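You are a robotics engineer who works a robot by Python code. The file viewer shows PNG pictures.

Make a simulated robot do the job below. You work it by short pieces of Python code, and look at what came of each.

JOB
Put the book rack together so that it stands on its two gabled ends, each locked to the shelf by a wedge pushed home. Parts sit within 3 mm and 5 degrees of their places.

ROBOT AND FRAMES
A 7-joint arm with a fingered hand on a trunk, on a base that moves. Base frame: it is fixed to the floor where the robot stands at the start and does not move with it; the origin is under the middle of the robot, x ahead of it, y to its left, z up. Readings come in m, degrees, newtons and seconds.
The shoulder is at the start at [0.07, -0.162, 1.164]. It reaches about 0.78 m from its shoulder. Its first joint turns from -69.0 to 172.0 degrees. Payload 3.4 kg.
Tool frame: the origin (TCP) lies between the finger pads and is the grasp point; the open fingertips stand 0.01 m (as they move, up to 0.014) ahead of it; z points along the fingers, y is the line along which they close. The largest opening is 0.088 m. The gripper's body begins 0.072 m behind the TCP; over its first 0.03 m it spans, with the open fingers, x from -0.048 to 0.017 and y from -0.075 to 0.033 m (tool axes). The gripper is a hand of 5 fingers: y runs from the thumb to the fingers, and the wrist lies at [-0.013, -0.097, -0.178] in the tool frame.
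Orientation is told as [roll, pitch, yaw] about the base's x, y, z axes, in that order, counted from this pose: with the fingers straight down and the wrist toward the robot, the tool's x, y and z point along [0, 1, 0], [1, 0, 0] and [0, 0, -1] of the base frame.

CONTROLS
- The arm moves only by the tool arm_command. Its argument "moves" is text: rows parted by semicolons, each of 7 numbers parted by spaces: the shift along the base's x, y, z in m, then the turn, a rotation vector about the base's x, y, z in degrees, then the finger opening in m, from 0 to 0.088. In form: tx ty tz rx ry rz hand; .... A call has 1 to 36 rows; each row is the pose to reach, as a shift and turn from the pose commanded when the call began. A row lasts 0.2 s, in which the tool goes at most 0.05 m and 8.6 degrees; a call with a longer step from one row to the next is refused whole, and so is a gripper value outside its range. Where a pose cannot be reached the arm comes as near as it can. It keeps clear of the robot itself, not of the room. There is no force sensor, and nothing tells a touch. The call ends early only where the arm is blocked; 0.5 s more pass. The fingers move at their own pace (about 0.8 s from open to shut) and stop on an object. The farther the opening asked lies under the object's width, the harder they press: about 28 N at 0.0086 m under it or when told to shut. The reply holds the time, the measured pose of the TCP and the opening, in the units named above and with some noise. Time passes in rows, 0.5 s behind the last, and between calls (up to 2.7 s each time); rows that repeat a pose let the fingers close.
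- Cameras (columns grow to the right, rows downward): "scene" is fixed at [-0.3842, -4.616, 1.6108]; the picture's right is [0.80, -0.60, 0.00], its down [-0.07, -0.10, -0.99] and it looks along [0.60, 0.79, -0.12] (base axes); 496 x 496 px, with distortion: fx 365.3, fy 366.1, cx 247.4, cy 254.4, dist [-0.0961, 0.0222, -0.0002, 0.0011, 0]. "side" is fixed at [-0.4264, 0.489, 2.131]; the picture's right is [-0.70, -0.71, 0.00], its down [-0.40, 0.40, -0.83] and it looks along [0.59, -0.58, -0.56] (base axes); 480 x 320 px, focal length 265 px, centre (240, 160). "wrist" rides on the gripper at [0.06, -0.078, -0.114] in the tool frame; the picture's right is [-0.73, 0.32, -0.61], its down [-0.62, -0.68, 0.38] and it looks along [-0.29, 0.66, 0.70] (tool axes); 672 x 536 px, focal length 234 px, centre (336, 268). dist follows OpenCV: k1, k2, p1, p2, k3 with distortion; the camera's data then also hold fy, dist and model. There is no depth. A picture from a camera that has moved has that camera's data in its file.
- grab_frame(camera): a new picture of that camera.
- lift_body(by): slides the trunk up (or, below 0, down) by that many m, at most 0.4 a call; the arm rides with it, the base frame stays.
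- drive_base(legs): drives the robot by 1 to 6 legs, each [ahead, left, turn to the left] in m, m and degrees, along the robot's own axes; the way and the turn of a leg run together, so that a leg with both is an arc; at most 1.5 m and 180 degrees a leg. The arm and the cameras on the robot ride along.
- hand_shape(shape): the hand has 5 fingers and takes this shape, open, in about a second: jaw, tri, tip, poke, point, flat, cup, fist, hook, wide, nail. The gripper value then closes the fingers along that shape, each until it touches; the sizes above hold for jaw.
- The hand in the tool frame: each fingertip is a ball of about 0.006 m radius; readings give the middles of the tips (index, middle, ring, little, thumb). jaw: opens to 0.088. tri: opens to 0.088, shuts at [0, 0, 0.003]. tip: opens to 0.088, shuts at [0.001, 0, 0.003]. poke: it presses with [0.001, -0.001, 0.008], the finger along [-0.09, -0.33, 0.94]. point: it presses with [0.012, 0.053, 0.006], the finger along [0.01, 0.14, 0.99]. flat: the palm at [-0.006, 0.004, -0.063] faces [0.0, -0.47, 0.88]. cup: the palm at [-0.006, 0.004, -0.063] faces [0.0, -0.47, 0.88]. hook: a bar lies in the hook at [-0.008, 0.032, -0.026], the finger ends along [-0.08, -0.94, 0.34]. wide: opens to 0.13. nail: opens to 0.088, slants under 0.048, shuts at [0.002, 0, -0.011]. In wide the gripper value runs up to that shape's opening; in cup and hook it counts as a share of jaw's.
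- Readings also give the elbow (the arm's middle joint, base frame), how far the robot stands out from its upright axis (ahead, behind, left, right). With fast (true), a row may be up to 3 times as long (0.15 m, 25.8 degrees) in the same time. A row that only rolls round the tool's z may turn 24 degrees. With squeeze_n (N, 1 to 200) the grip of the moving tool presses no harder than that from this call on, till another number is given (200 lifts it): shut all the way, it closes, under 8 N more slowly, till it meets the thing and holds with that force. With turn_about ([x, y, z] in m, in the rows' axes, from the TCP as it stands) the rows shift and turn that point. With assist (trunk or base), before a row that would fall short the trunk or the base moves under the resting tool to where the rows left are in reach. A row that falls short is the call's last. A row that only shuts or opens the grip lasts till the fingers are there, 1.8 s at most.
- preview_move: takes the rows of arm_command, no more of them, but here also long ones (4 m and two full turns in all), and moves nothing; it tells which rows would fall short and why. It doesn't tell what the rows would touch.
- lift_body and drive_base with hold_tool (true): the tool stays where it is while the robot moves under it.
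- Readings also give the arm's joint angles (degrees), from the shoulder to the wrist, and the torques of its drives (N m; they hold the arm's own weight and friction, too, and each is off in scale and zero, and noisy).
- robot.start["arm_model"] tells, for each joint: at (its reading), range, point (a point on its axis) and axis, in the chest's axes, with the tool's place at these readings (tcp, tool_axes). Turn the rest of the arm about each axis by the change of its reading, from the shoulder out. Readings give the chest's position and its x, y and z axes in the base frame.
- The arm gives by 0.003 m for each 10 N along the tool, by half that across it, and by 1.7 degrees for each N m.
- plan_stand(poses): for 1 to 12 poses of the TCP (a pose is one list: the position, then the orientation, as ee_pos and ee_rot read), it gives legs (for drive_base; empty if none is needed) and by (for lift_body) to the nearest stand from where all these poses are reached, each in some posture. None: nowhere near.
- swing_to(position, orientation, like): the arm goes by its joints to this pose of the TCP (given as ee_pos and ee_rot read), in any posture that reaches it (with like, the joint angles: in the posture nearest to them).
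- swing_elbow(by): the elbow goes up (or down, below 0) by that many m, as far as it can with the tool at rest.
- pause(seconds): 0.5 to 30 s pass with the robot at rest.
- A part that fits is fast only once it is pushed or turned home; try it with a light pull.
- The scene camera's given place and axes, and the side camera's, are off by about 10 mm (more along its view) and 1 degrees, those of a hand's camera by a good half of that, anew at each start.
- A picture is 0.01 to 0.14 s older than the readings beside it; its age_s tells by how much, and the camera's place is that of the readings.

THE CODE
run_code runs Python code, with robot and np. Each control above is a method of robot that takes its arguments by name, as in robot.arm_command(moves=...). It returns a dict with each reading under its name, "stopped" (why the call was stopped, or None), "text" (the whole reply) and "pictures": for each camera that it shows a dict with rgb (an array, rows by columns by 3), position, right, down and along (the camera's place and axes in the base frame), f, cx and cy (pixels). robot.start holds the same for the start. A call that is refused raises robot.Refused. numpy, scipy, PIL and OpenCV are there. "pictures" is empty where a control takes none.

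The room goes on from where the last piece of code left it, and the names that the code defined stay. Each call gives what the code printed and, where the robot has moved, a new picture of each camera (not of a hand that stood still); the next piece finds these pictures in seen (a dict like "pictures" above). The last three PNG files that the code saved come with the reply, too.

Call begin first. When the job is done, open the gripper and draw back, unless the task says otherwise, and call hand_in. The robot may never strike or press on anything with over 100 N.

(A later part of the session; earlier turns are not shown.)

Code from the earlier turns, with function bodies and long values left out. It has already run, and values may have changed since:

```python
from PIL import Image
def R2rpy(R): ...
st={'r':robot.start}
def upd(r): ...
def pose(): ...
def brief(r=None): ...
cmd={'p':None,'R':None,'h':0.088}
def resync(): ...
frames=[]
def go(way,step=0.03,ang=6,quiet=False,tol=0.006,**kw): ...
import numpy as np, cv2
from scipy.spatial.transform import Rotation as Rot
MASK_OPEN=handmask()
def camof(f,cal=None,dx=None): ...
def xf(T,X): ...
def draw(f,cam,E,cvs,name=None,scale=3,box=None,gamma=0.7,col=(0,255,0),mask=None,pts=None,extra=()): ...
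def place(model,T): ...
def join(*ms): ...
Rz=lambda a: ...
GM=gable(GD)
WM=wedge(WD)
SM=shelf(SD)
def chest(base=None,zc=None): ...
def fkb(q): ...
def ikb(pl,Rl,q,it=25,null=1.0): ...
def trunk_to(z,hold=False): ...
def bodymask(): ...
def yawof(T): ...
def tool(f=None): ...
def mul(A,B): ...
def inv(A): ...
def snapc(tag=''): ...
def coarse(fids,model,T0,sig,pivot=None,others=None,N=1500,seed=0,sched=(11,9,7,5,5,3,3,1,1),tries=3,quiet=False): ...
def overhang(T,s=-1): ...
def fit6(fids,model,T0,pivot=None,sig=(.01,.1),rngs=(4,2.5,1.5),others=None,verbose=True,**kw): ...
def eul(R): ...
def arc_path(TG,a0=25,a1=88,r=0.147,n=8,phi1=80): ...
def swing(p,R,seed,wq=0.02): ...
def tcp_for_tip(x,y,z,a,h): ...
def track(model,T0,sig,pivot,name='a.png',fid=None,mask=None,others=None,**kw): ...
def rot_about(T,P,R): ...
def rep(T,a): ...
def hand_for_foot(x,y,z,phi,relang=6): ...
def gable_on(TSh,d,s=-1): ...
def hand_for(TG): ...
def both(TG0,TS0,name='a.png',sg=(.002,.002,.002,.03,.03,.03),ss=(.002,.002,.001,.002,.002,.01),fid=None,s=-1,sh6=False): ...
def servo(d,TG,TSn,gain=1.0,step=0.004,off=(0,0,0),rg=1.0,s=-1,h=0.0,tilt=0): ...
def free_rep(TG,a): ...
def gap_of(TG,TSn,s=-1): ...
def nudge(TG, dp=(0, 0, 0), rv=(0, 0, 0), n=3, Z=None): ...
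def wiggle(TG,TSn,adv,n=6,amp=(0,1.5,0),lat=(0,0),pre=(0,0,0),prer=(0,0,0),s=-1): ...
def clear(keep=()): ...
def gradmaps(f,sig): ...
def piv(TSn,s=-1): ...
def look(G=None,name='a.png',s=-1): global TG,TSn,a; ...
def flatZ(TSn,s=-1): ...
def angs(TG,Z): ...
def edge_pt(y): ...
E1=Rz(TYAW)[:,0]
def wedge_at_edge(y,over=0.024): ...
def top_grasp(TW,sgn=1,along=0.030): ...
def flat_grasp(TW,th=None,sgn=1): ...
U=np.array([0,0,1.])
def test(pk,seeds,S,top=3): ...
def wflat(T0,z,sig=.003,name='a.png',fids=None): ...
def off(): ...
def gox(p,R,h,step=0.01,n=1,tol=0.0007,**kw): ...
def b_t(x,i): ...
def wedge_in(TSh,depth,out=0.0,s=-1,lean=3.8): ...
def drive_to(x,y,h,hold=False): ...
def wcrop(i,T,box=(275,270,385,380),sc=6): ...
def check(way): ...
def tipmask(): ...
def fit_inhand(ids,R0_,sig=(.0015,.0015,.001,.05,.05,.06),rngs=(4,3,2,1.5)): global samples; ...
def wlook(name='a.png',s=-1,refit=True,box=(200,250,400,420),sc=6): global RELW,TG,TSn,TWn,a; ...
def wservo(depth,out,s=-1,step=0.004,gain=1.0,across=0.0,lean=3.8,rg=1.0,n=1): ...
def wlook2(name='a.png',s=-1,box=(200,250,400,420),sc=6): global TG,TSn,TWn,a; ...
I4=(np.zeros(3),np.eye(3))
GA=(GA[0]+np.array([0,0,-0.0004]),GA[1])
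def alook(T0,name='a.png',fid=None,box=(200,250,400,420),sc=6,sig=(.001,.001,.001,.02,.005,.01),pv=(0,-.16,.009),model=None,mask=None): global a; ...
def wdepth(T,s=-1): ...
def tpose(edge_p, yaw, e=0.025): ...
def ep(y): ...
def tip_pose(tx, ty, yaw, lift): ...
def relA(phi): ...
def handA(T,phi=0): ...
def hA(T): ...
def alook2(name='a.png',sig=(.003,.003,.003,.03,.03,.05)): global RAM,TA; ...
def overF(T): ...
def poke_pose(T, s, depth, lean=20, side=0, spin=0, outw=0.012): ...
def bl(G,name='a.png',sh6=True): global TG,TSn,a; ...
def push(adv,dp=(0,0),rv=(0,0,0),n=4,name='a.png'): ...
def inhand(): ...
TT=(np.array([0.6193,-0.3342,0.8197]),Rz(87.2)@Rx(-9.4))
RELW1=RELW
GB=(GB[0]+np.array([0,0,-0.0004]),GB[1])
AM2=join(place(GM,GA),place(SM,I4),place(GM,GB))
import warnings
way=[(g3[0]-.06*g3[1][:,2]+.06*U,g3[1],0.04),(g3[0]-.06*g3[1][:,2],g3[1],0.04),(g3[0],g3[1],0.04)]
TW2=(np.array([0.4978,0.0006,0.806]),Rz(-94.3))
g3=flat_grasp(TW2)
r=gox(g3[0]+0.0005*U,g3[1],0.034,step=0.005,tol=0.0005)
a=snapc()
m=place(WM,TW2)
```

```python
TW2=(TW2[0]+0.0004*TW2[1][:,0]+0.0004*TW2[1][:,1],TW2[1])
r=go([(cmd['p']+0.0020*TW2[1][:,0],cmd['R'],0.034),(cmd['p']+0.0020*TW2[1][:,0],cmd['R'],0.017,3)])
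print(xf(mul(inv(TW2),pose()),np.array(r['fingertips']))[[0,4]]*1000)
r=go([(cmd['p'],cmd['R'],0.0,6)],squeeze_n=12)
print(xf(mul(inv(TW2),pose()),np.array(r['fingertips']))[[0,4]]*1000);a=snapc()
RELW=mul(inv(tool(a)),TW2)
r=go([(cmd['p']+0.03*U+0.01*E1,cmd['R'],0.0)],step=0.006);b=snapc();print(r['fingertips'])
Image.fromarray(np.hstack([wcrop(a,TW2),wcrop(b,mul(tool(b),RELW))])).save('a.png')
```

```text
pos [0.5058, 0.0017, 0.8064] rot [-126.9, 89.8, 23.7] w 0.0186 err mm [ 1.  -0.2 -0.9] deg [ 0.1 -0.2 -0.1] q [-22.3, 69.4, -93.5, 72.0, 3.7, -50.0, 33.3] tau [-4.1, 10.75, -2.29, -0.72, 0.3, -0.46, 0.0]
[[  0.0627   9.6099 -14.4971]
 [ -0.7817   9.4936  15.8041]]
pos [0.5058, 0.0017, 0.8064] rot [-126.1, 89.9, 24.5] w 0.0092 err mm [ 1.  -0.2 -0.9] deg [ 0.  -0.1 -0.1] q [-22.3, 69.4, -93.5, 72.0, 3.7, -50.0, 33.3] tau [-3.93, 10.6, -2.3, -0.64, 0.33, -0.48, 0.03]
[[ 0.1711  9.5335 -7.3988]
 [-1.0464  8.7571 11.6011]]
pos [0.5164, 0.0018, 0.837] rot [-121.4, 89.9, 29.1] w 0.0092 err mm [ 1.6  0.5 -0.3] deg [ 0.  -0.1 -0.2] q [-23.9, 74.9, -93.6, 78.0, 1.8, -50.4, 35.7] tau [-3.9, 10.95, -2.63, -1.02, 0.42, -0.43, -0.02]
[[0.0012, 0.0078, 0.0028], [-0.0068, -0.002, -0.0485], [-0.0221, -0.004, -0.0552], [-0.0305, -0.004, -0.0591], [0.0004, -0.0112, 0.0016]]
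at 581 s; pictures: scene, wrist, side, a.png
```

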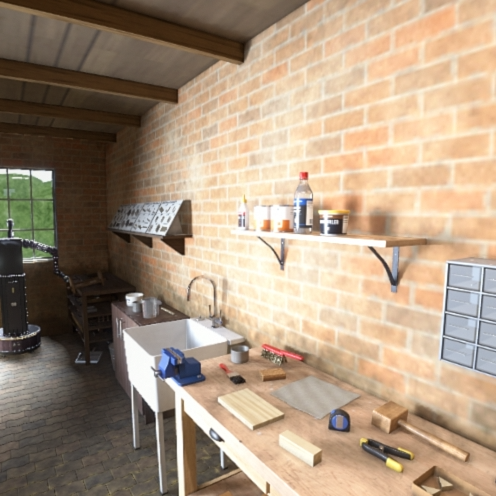

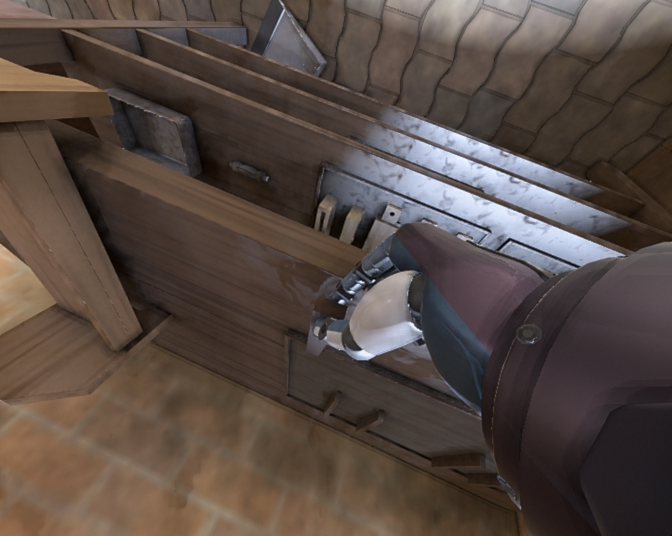

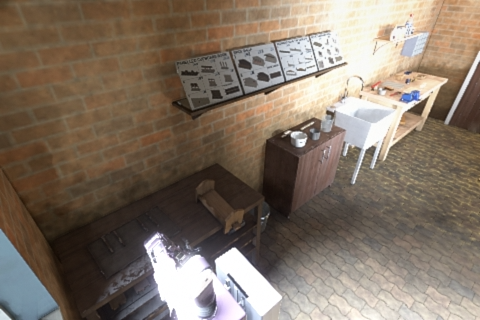

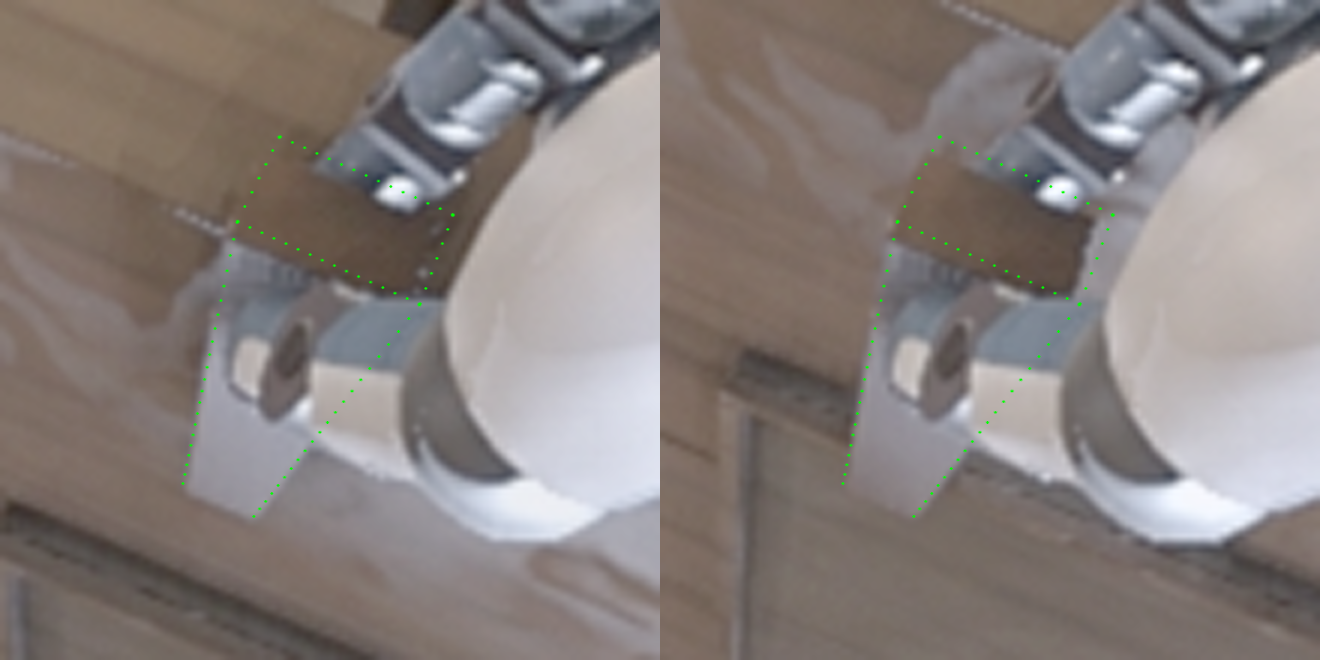

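```python
r=go([(np.array([0.55,0.0,0.97]),cmd['R'],0.0)],step=0.02)
trunk_to(1.36)
b=st['r']['robot x, y, heading']
drive_to(b[0],b[1],35,hold=True)
b=st['r']['robot x, y, heading'];ids=[snapc()]
Hf=mul(wedge_in(TT,-0.17,out=0.03,s=1),inv(RELW1));print(Hf[0])
BF=np.array([0.20,0.29,-25.])
def carry(H,b0,b1):
    R=Rz(b1[2]-b0[2]);return (np.r_[b1[:2],0]+R@(H[0]-np.r_[b0[:2],0]),R@H[1])
Hm=carry(Hf,BF,np.array(b));Hm=(Hm[0]+[0,0,0.04],Hm[1]);print(Hm[0],R2rpy(Hm[1]),np.degrees(Rot.from_matrix(Hm[1]@cmd['R'].T).magnitude()))
check([(Hm[0],Hm[1],0.0)])
```

```text
pos [0.5528, 0.0008, 0.9689] rot [-109.1, 89.9, 41.5] w 0.0092 err mm [ 2.8  0.8 -1.1] deg [ 0.1 -0.1 -0.1] q [-30.7, 96.1, -97.8, 95.8, -10.1, -47.9, 50.7] tau [-3.22, 10.83, -3.63, -0.94, 0.5, -0.39, -0.05]
t 584.7 pos [0.5522, 0.001, 1.0611] rot [-117.9, 89.8, 32.6] w 0.0092 stopped None 
  q [-26.8, 95.6, -101.0, 95.5, -9.5, -48.1, 49.5] tau [-3.37, 11.97, -3.8, -0.59, 0.34, -0.47, 0.05] elbow [0.3759, 0.2586, 1.3702] base [-0.0984, 0.2339, 84.6]
t 592.0 pos [0.5499, -0.0052, 1.0618] rot [-56.4, 89.7, 93.6] w 0.0092 stopped None 
  q [-0.3, 74.0, -26.2, 102.2, 11.3, -73.4, -75.5] tau [4.92, 10.79, 4.73, 1.44, -0.6, -0.2, 0.01] elbow [0.2393, -0.0875, 1.2665] base [-0.0928, 0.2333, 34.9]
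[ 0.3683 -0.3205  1.0376]
[0.5198 0.0727 1.0776] [ 38.0277  -1.8078 -34.3296] 151.09250099991354
[-0.09  0.23 34.9   1.36] margin 9 elbow z 1.29 [ 13.  78. -45. 102.  13. -72. -68.] [ -40.  119.  -27.  112.  -18.  -44. -150.]
[[  13.   78.  -45.  102.   13.  -72.  -68.]
 [  14.   81.  -54.  106.    4.  -71.  -85.]
 [  13.   85.  -58.  109.   -4.  -68. -102.]
 [  12.   89.  -61.  110.  -10.  -61. -122.]
 [  11.   94.  -61.  112.  -12.  -52. -145.]
 [ -22.  104.  -33.  112.  -12.  -45. -160.]]
every row is in reach
at 592 s; pictures: scene, wrist, side
```

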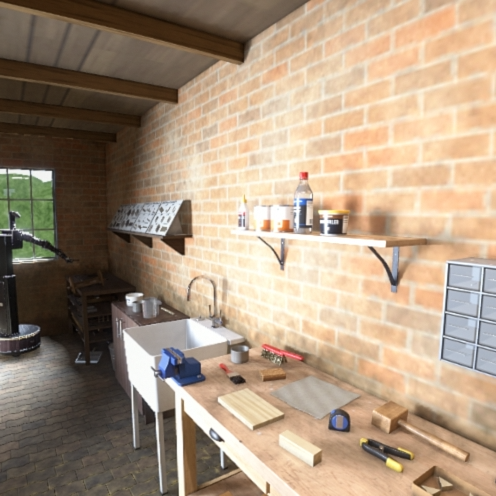

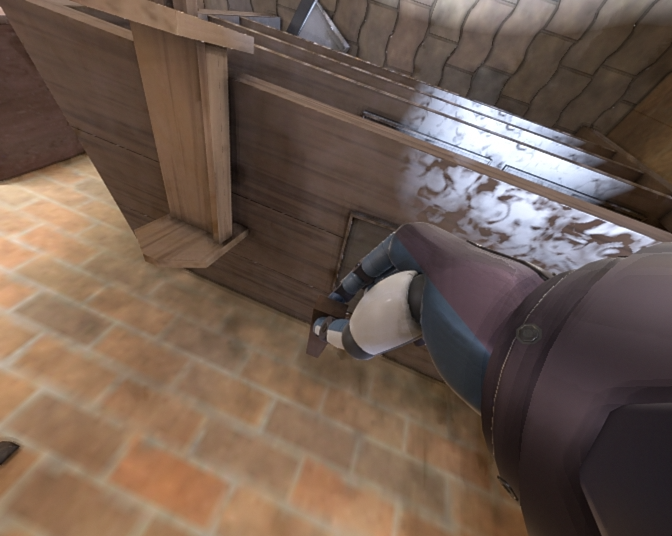

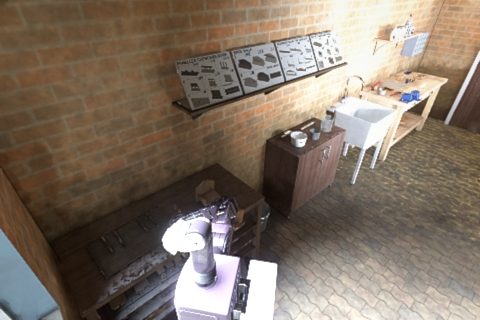

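```python
def jpath(Hgoal,seed,n=8,h=0.0):
    c,Rc=chest();q1,err,_=ikb((Rc.T@(Hgoal[0]-c))[None],(Rc.T@Hgoal[1])[None],np.array([seed],float),30,null=0.3)
    q0=np.array(st['r']['joint angles'],float);print('goal q',np.round(q1[0]),err)
    Q=q0+(q1[0]-q0)*np.linspace(0,1,n+1)[1:,None];p_,R_,pts,_=fkb(Q)
    way=[(Rc@p_[k]+c,Rc@R_[k],h) for k in range(n)];way[-1]=(Hgoal[0],Hgoal[1],h)
    print(np.round([w[0] for w in way],3).tolist());return way
way=jpath(Hm,[-10,65,-3,110,13,-50,106])
check(way)
```

```text
goal q [-38.  60.  27. 112.  23. -48. 106.] [0.]
[[0.54, 0.003, 1.052], [0.528, 0.012, 1.038], [0.518, 0.025, 1.027], [0.511, 0.04, 1.022], [0.508, 0.055, 1.024], [0.509, 0.067, 1.034], [0.513, 0.074, 1.052], [0.52, 0.073, 1.078]]
[-0.09  0.23 34.9   1.36] margin 9 elbow z 1.29 [ 13.  78. -45. 102.  13. -72. -68.] [ 33.  97. -74. 112.   2. -39. 161.]
[[ 13.  78. -45. 102.  13. -72. -68.]
 [ 15.  80. -47. 103.  16. -68. -42.]
 [ 15.  81. -48. 105.  17. -63. -16.]
 [ 14.  83. -48. 106.  17. -59.  12.]
 [ 13.  85. -48. 107.  17. -54.  40.]
 [ 11.  88. -48. 108.  15. -50.  69.]
 [ 10.  91. -49. 110.  12. -45. 101.]
 [ 13.  95. -54. 111.   7. -42. 133.]
 [ 33.  97. -74. 112.   2. -39. 161.]]
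every row is in reach
at 592 s; pictures: scene, wrist, side
```

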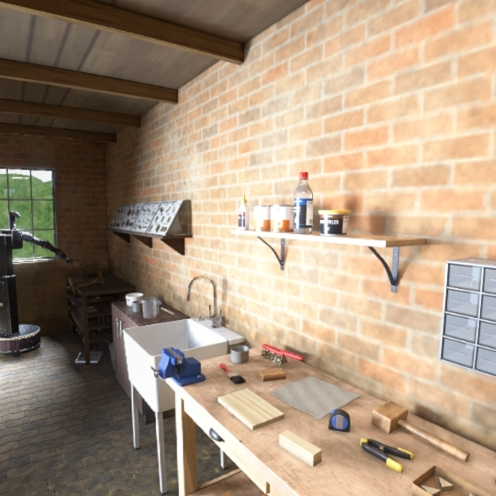

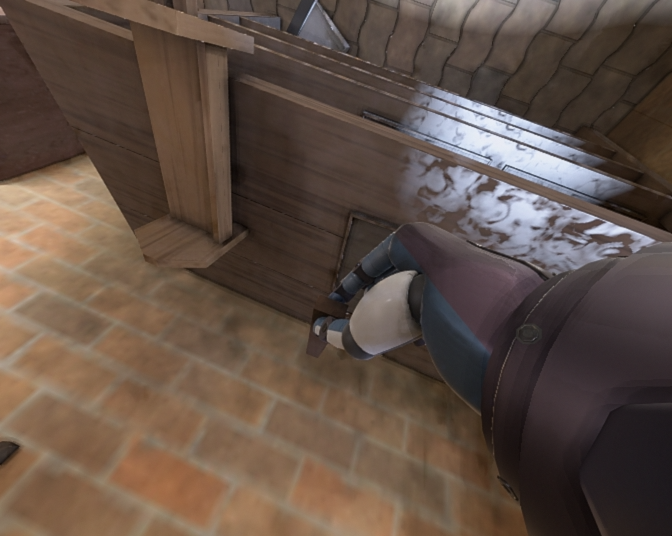

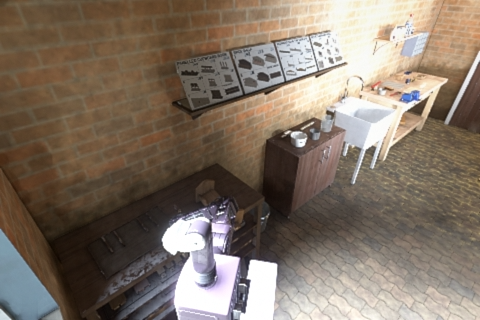

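```python
r=go(way[:4],ang=7);ids.append(snapc())
if not r['bad']:
    r=go(way[4:],ang=7);ids.append(snapc());print(r['elbow'],r['fingertips'])
RELW=fit_inhand(ids[-1:],RELW)
Image.fromarray(np.hstack([wcrop(i,mul(tool(i),RELW),sc=4) for i in ids])).save('a.png')
```

```text
pos [0.5114, 0.0394, 1.0229] rot [-40.4, 8.1, 36.3] w 0.0092 err mm [ 0.  -0.1  1.2] deg [ 0.  -0.2  0.3] q [-15.2, 51.4, 12.2, 107.4, 15.1, -66.3, -5.4] tau [4.09, 9.96, 4.26, 2.84, -0.31, 0.32, 0.01]
pos [0.5197, 0.0739, 1.0798] rot [37.8, -1.8, -34.3] w 0.0092 err mm [-0.1  1.2  2.2] deg [-0.2  0.1  0. ] q [-0.9, 21.0, 44.7, 112.2, 22.6, -72.9, 46.9] tau [4.34, 7.4, 1.67, 4.93, 0.04, 0.68, 0.06]
[0.1419, 0.0459, 1.0814] [[0.0013, 0.0094, 0.0025], [-0.0068, -0.002, -0.0485], [-0.0221, -0.004, -0.0552], [-0.0305, -0.004, -0.0591], [-0.0002, -0.0095, 0.0019]]
fit n [70] mad px [0.11]
  d [0.54 1.23 0.35] [ 1.47 -1.86  1.26] sd [0.12 0.83 0.51] [0.33 1.17 0.24]
  tip in tool [-27.38  -1.59  61.7 ] fingertips in wedge [[-0.9, 9.0, -9.5], [-1.9, 9.5, 9.5]]
at 600 s; pictures: scene, wrist, side, a.png
```

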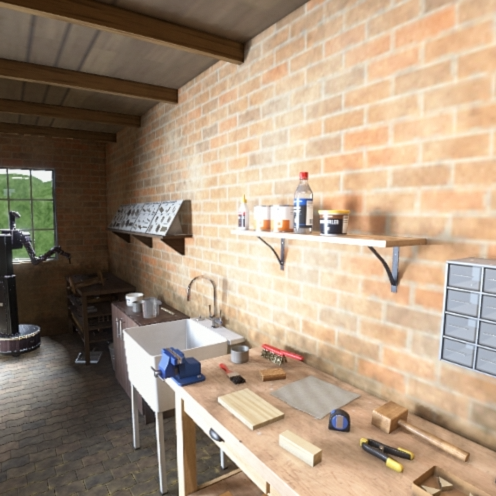

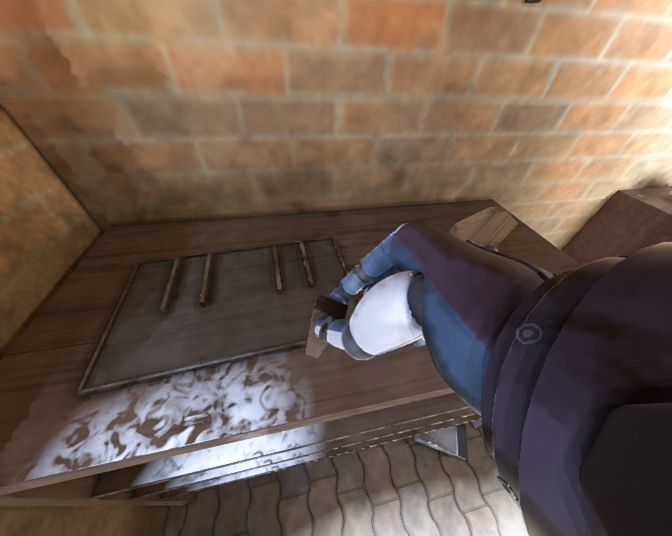

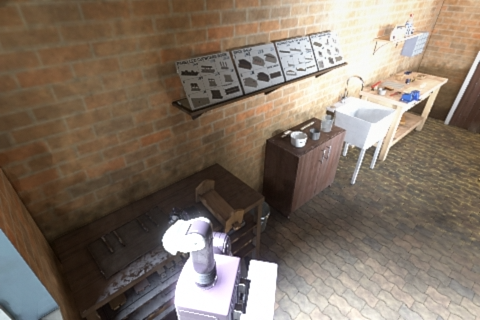

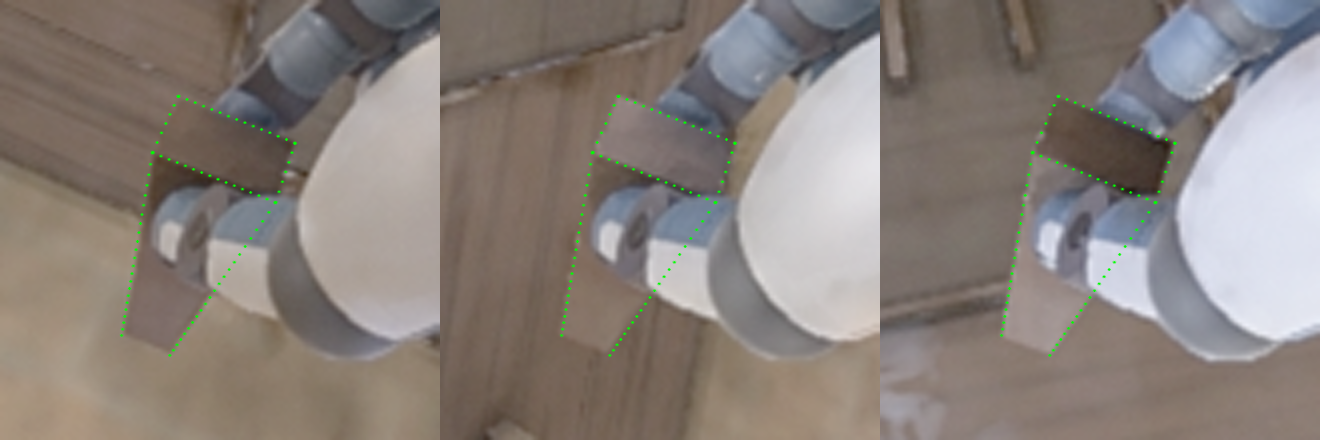

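```python
r=upd(robot.swing_elbow(by=0.10));resync();brief()
b=st['r']['robot x, y, heading'];drive_to(b[0],b[1],-25)
drive_to(0.195,0.28,-25)
Hs=[mul(wedge_in(TT,d,out=o,s=1),inv(RELW)) for d,o in((-0.08,0.03),(-0.015,0.005),(0.055,0.0))]
print(st['r']['stands out'],Hs[0][0]);check([(H[0],H[1],0.0) for H in Hs])
```

```text
t 601.0 pos [0.5197, 0.0737, 1.0796] rot [37.9, -1.7, -34.4] w 0.0092 stopped None 
  q [-26.8, 49.9, 29.1, 112.3, 26.0, -55.2, 88.8] tau [1.92, 9.1, 4.87, 3.43, -0.19, 0.41, 0.03] elbow [0.1437, -0.0963, 1.1834] base [-0.0928, 0.2333, 34.9]
t 604.3 pos [0.0727, -0.3791, 1.0782] rot [37.8, -1.6, -94.3] w 0.0093 stopped None 
  q [-26.7, 49.7, 29.2, 112.3, 26.1, -55.3, 88.6] tau [2.48, 9.06, 4.47, 2.92, -0.27, 0.48, 0.01] elbow [-0.2617, -0.1368, 1.183] base [-0.0969, 0.2396, -25.1]
t 606.8 pos [0.3662, -0.3376, 1.0787] rot [37.9, -1.7, -94.0] w 0.0093 stopped None 
  q [-26.7, 49.7, 29.2, 112.4, 26.1, -55.3, 88.6] tau [2.17, 9.04, 4.69, 2.77, -0.19, 0.55, -0.01] elbow [0.0302, -0.0945, 1.1817] base [0.1939, 0.2709, -24.9]
[0.429, 0.261, 0.261, 0.538] [ 0.3849 -0.3227  0.9477]
[  0.19   0.27 -24.9    1.36] margin 28 elbow z 1.09 [-30.  52.  28. 113.  25. -53.  93.] [  4.  26.   4.  53.  -7. -13.  94.]
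[[-30.  52.  28. 113.  25. -53.  93.]
 [-26.  48.  21. 108.  19. -48.  95.]
 [-23.  44.  16. 102.  14. -43.  95.]
 [-19.  39.  12.  95.   9. -37.  95.]
 [-13.  36.   8.  87.   5. -33.  95.]
 [ -7.  33.   5.  78.   1. -29.  95.]
 [ -2.  29.   4.  67.  -3. -22.  95.]
 [  4.  26.   4.  53.  -7. -13.  94.]]
every row is in reach
at 607 s; pictures: scene, wrist, side
```

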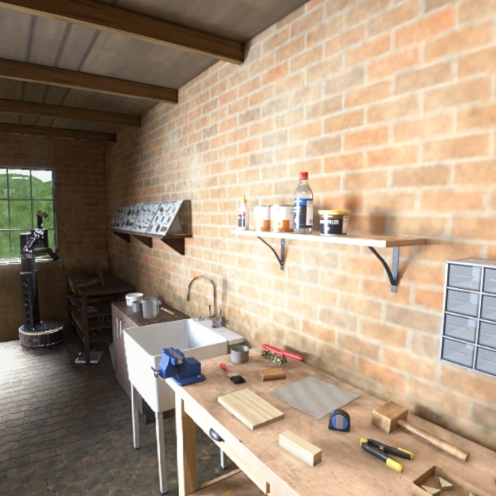

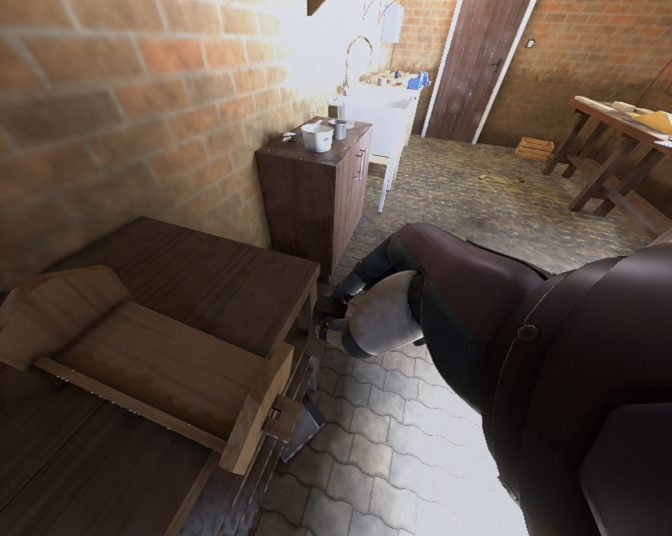

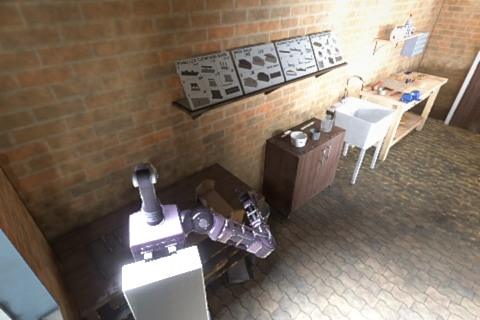

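```python
trunk_to(1.28)
r=go([(Hs[0][0],Hs[0][1],0.0,3)],step=0.015)
TG=gable_on(TT,0.0005,1);TSn=TT
wlook(s=1,box=(180,260,380,440))
RELW=fit_inhand([ids[-1],a],RELW)
```

```text
t 608.3 pos [0.3649, -0.3393, 0.9973] rot [37.9, -1.7, -94.0] w 0.0093 stopped None 
  q [-26.8, 49.8, 29.5, 112.6, 26.3, -55.5, 88.6] tau [2.63, 8.67, 4.35, 2.72, -0.37, 0.55, 0.0] elbow [0.0299, -0.0979, 1.1009] base [0.194, 0.2709, -24.9]
pos [0.3871, -0.3221, 0.9467] rot [39.5, -0.6, -95.2] w 0.0093 err mm [ 2.2  0.6 -1. ] deg [ 0.2  0.1 -0.2] q [-20.6, 42.6, 20.9, 108.4, 17.5, -51.6, 90.1] tau [2.6, 8.48, 4.2, 3.7, -0.17, 0.52, 0.06]
fit px 0.08/0.19 n 156/416 | mortise off: across 0.09 up -1.67 gap -0.21 mm | tilt(top inward+) -0.14 yaw 0.02 roll -0.24 | shelf [ 0.6202 -0.3328  0.8203] [-9.24 -0.12 87.04] sd [0.15 0.49 0.16] [0.13 0.21 0.57]
fit n [72] mad px [0.29]
  d [ 0.36  0.01 -0.33] [ 0.58  0.18 -0.37] sd [0.13 0.5  0.33] [0.3  0.94 0.28]
  tip in tool [-26.69  -1.94  62.05] fingertips in wedge [[-1.2, 10.1, -7.3], [-0.5, 9.4, 9.9]]
tip corners: across -0.79 | from shoulder 46.59..57.56 (gable face 18, hole end 35.5) | depth -77.09 rot err [-0.4  -0.68 -0.13]
fit n [71, 67] mad px [0.14, 0.39]
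  d [-0.23  0.63 -0.16] [-0.2  -0.16  0.39] sd [0.1  0.75 0.5 ] [0.28 0.97 0.21]
  tip in tool [-27.56  -1.56  62.33] fingertips in wedge [[-1.0, 9.5, -7.1], [-0.2, 8.8, 10.1]]
at 610 s; pictures: scene, wrist, side, a.png, b.png
```

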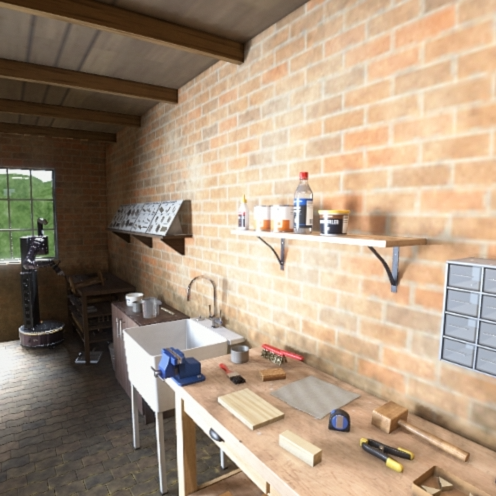

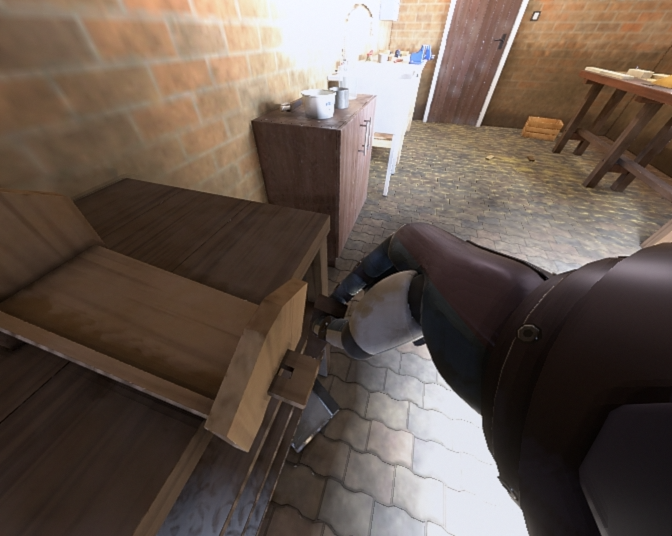

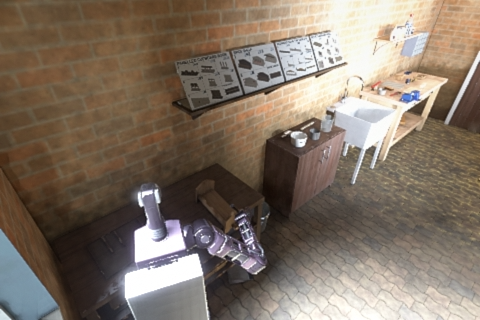

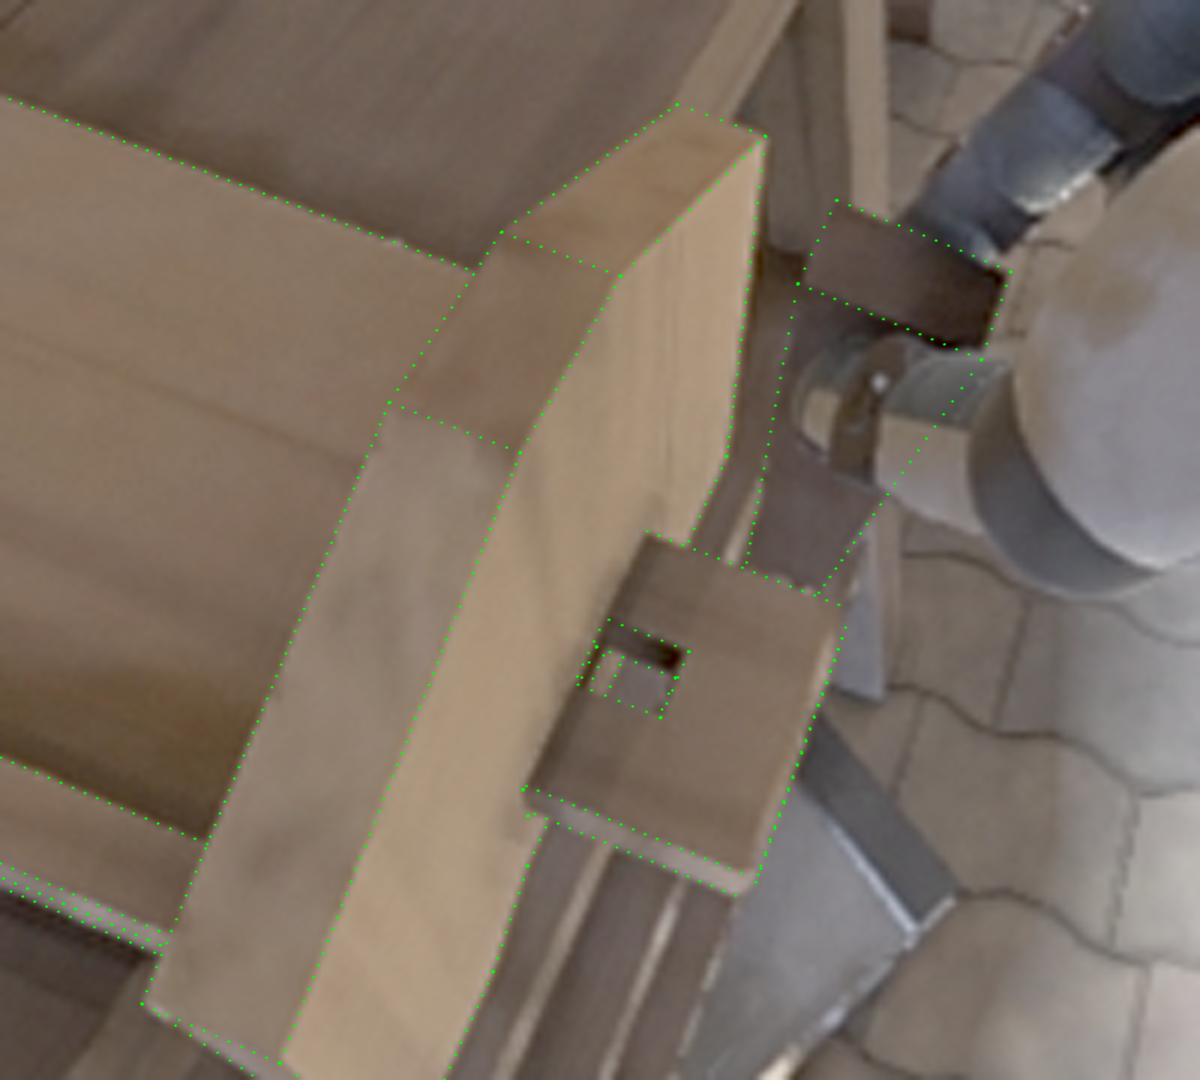

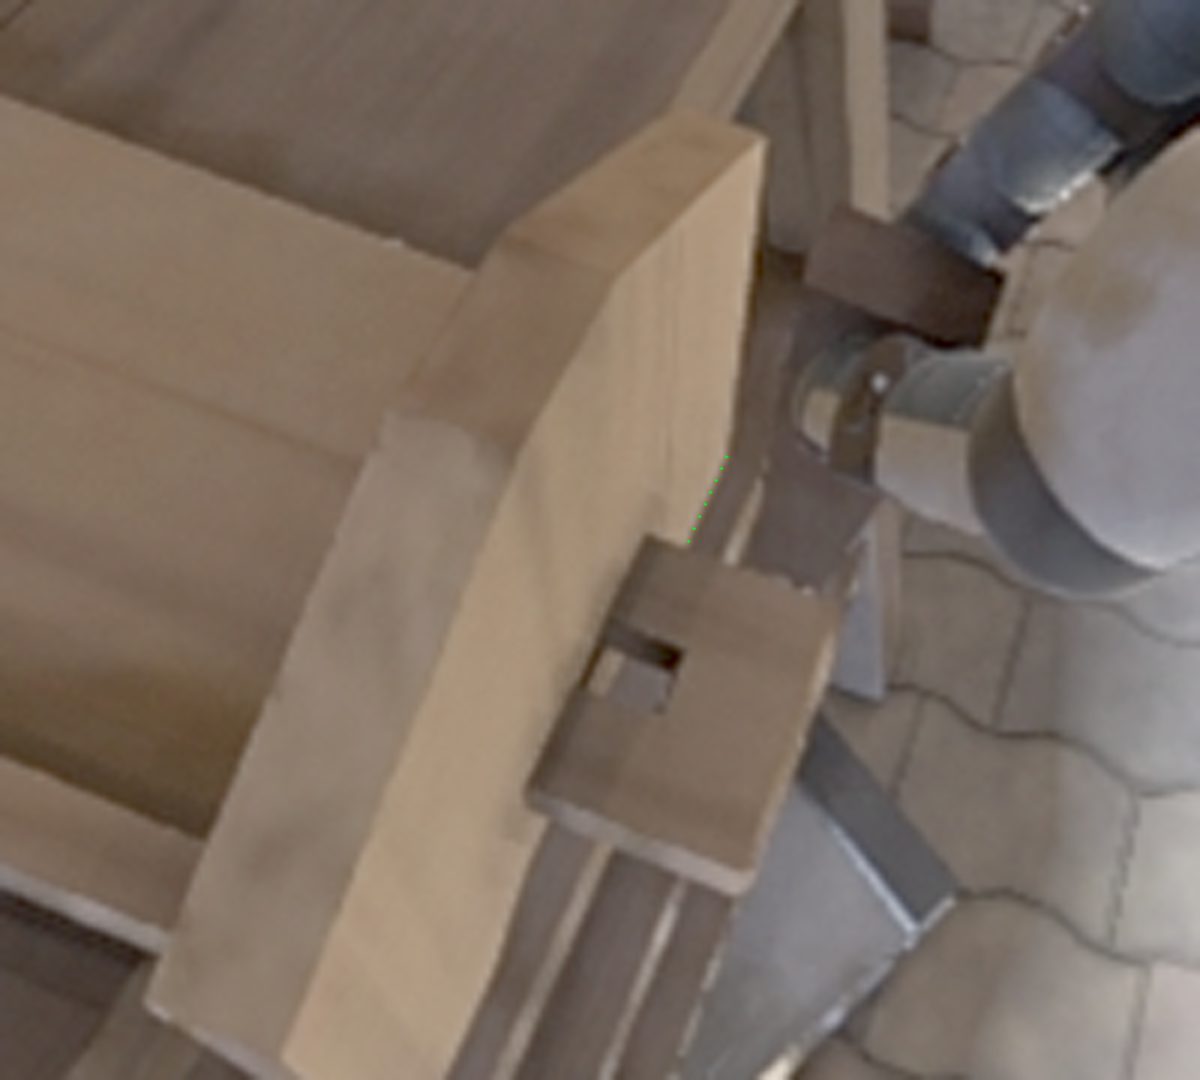

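```python
TWn=mul(tool(a),RELW)
wservo(-0.035,0.012,s=1,step=0.012)
wlook(s=1,refit=False)
wservo(-0.014,0.004,s=1,step=0.006)
wlook(s=1)
```

```text
move [ 23.72   0.02 -38.47]
pos [0.4083, -0.3216, 0.9084] rot [39.8, -1.2, -95.2] w 0.0093 err mm [-0.4  0.5 -0.8] deg [ 0.1 -0.2 -0.1] q [-14.4, 38.4, 14.5, 101.0, 11.3, -47.0, 90.1] tau [2.8, 8.18, 3.9, 4.43, -0.25, 0.48, 0.05]
fit px 0.10/0.11 n 162/347 | mortise off: across 0.08 up -1.48 gap -0.04 mm | tilt(top inward+) -0.17 yaw 0.04 roll -0.24 | shelf [ 0.619  -0.3329  0.8198] [-9.25 -0.09 87.07] sd [0.12 0.3  0.15] [0.13 0.29 0.51]
tip corners: across -0.24 | from shoulder 30.87..41.84 (gable face 18, hole end 35.5) | depth -35.60 rot err [-0.23  0.08  0.12]
move [ 12.28  -0.35 -20.25]
pos [0.4215, -0.3217, 0.8876] rot [39.1, -1.3, -95.1] w 0.0093 err mm [ 0.3  0.9 -1.4] deg [-0.1  0.3  0.1] q [-10.8, 36.2, 11.7, 96.4, 8.7, -45.1, 89.3] tau [4.18, 7.67, 3.2, 4.0, -0.32, 0.56, 0.01]
fit px 0.12/0.11 n 165/363 | mortise off: across 0.05 up -1.42 gap -0.47 mm | tilt(top inward+) -0.16 yaw 0.04 roll -0.21 | shelf [ 0.6204 -0.3331  0.8201] [-9.31 -0.05 87.03] sd [0.11 0.23 0.15] [0.12 0.48 0.45]
fit n [73] mad px [0.2]
  d [-0.15  0.12 -0.25] [ 0.76 -0.    0.15] sd [0.11 0.49 0.32] [0.26 0.89 0.23]
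  tip in tool [-27.9   -2.16  62.26] fingertips in wedge [[-0.9, 9.3, -6.8], [-1.8, 9.6, 10.8]]
tip corners: across 0.72 | from shoulder 22.91..33.89 (gable face 18, hole end 35.5) | depth -13.26 rot err [ 0.63 -0.66  0.22]
at 612 s; pictures: scene, wrist, side, a.png, b.png
```

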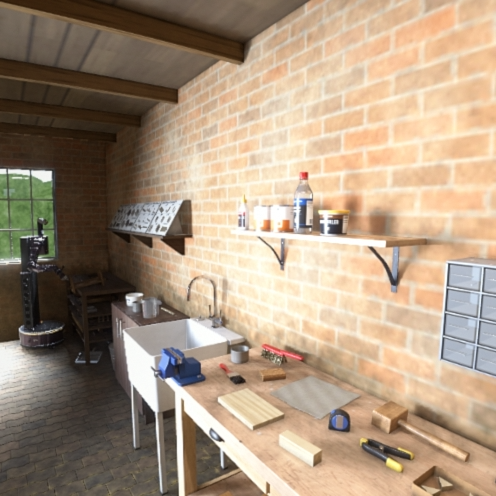

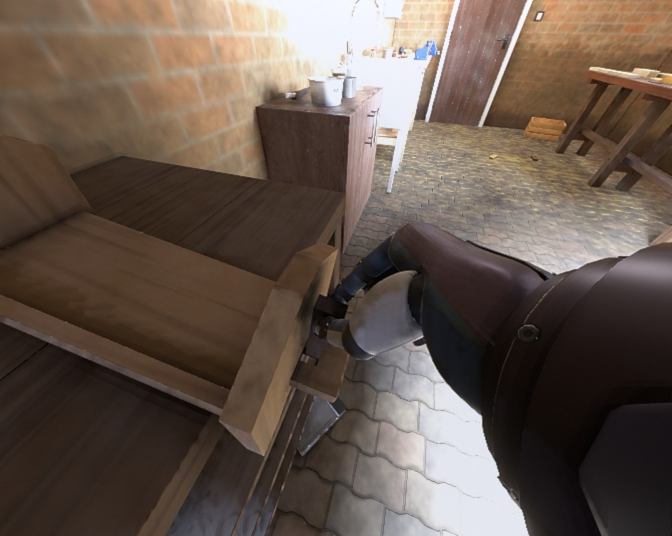

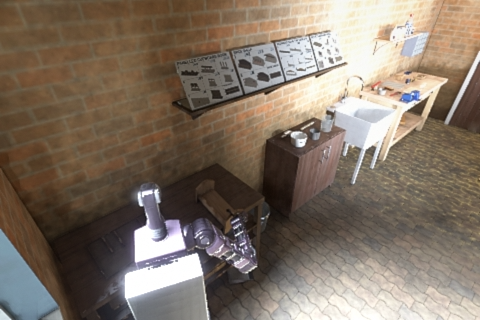

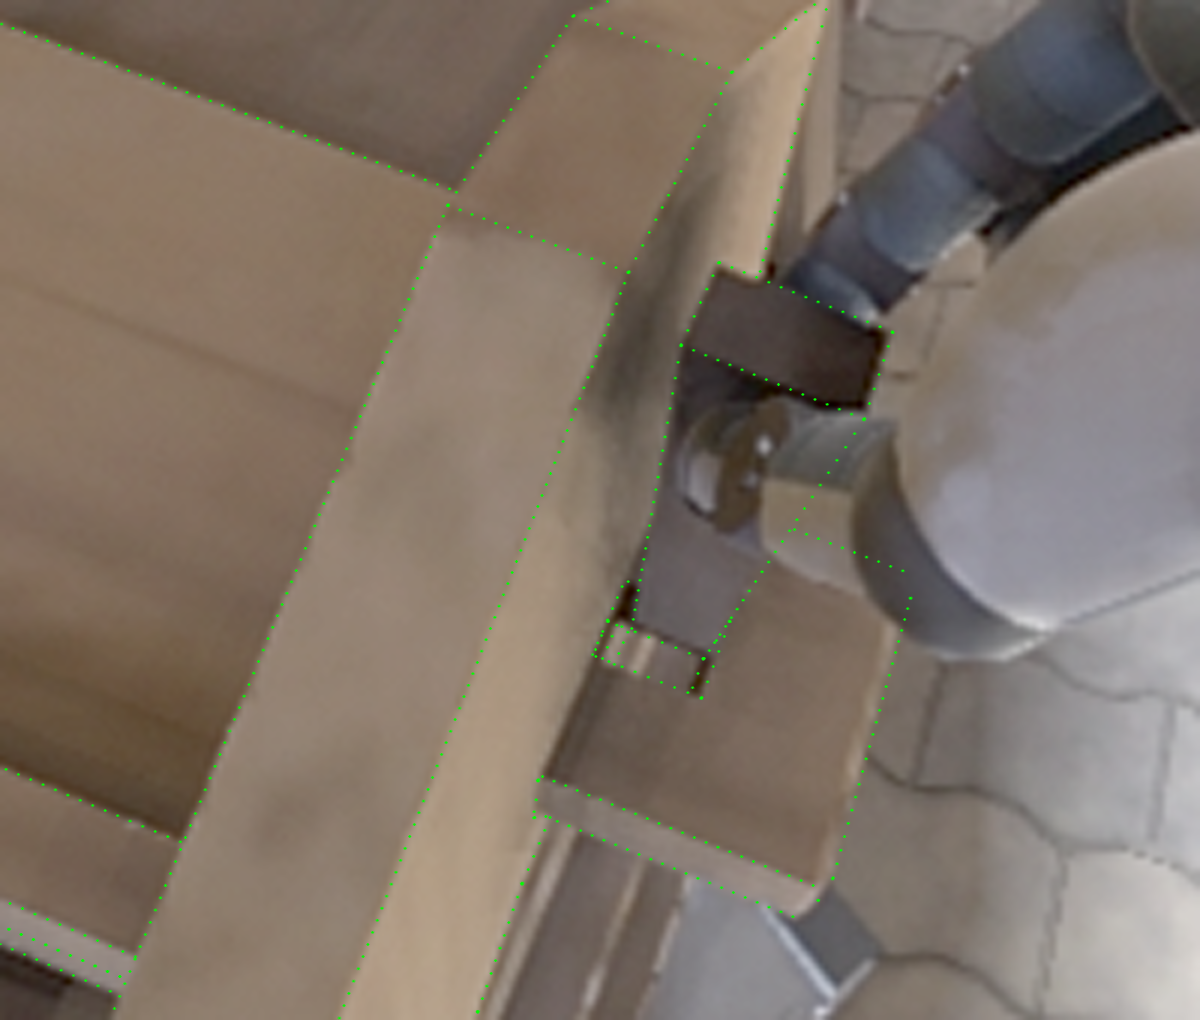

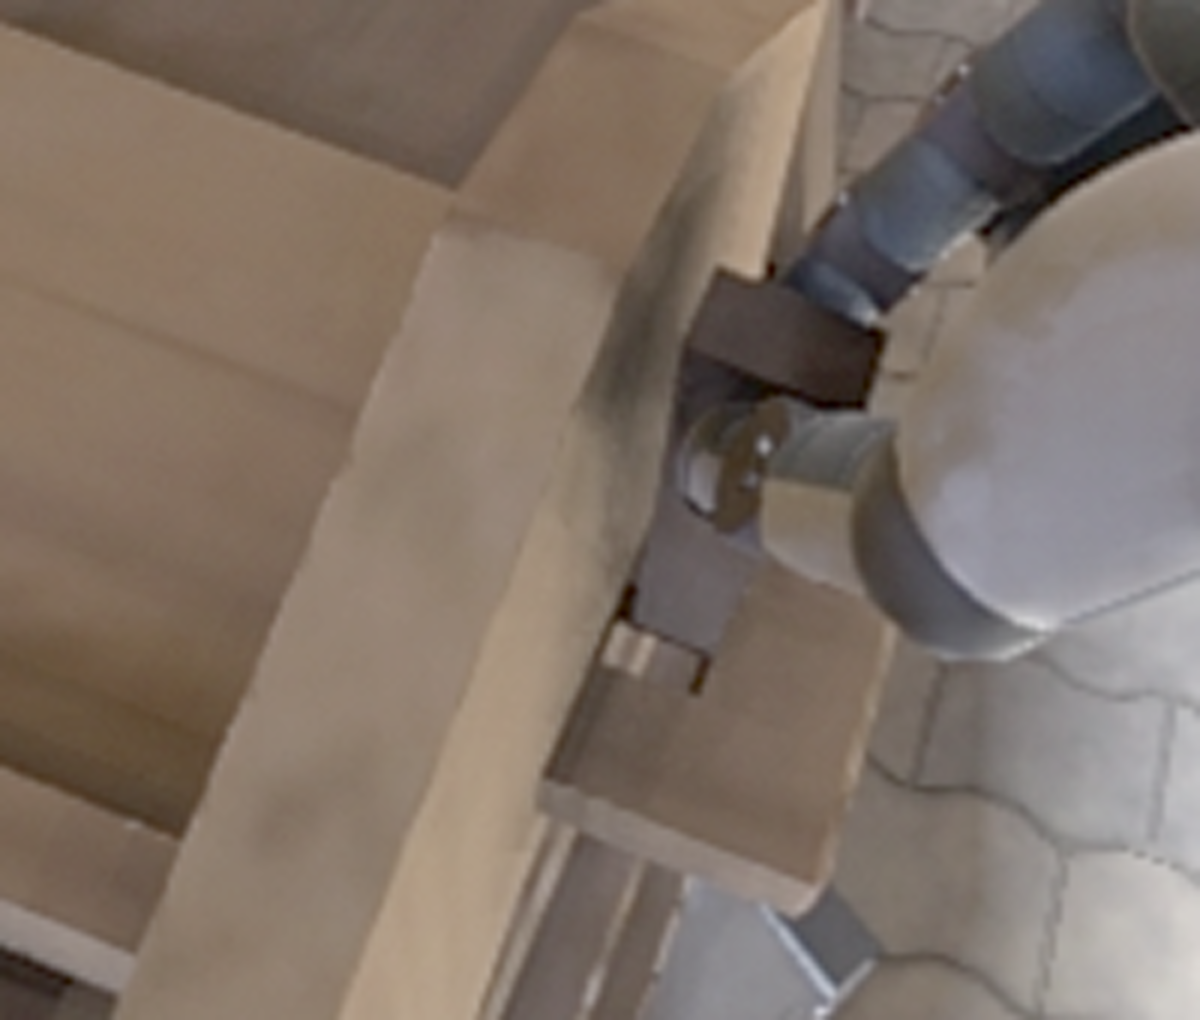

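```python
wservo(-0.0035,0.003,s=1,across=-0.0003,rg=0.6)
wlook(s=1)
```

```text
move [ 3.47 -1.19 -9.68]
pos [0.4255, -0.3232, 0.877] rot [39.5, -1.5, -95.5] w 0.0093 err mm [ 1.2  0.  -2.2] deg [ 0.1  0.2 -0.1] q [-9.7, 34.5, 11.3, 94.0, 6.8, -43.2, 89.4] tau [4.46, 7.58, 3.32, 4.23, -0.28, 0.54, 0.04]
fit px 0.12/0.10 n 176/368 | mortise off: across 0.12 up -1.03 gap -0.56 mm | tilt(top inward+) -0.07 yaw -0.01 roll -0.23 | shelf [ 0.6198 -0.3329  0.8197] [-9.41 -0.05 87.15] sd [0.1  0.18 0.14] [0.11 0.64 0.42]
fit n [69] mad px [0.23]
  d [-0.01  0.11 -0.22] [-0.82  0.1   0.23] sd [0.11 0.48 0.33] [0.27 0.92 0.25]
  tip in tool [-28.17  -1.    62.3 ] fingertips in wedge [[-0.8, 9.2, -6.6], [-1.8, 9.3, 11.0]]
tip corners: across -1.14 | from shoulder 20.98..31.96 (gable face 18, hole end 35.5) | depth -2.45 rot err [ 0.53  0.43 -0.4 ]
at 613 s; pictures: scene, wrist, side, a.png, b.png
```

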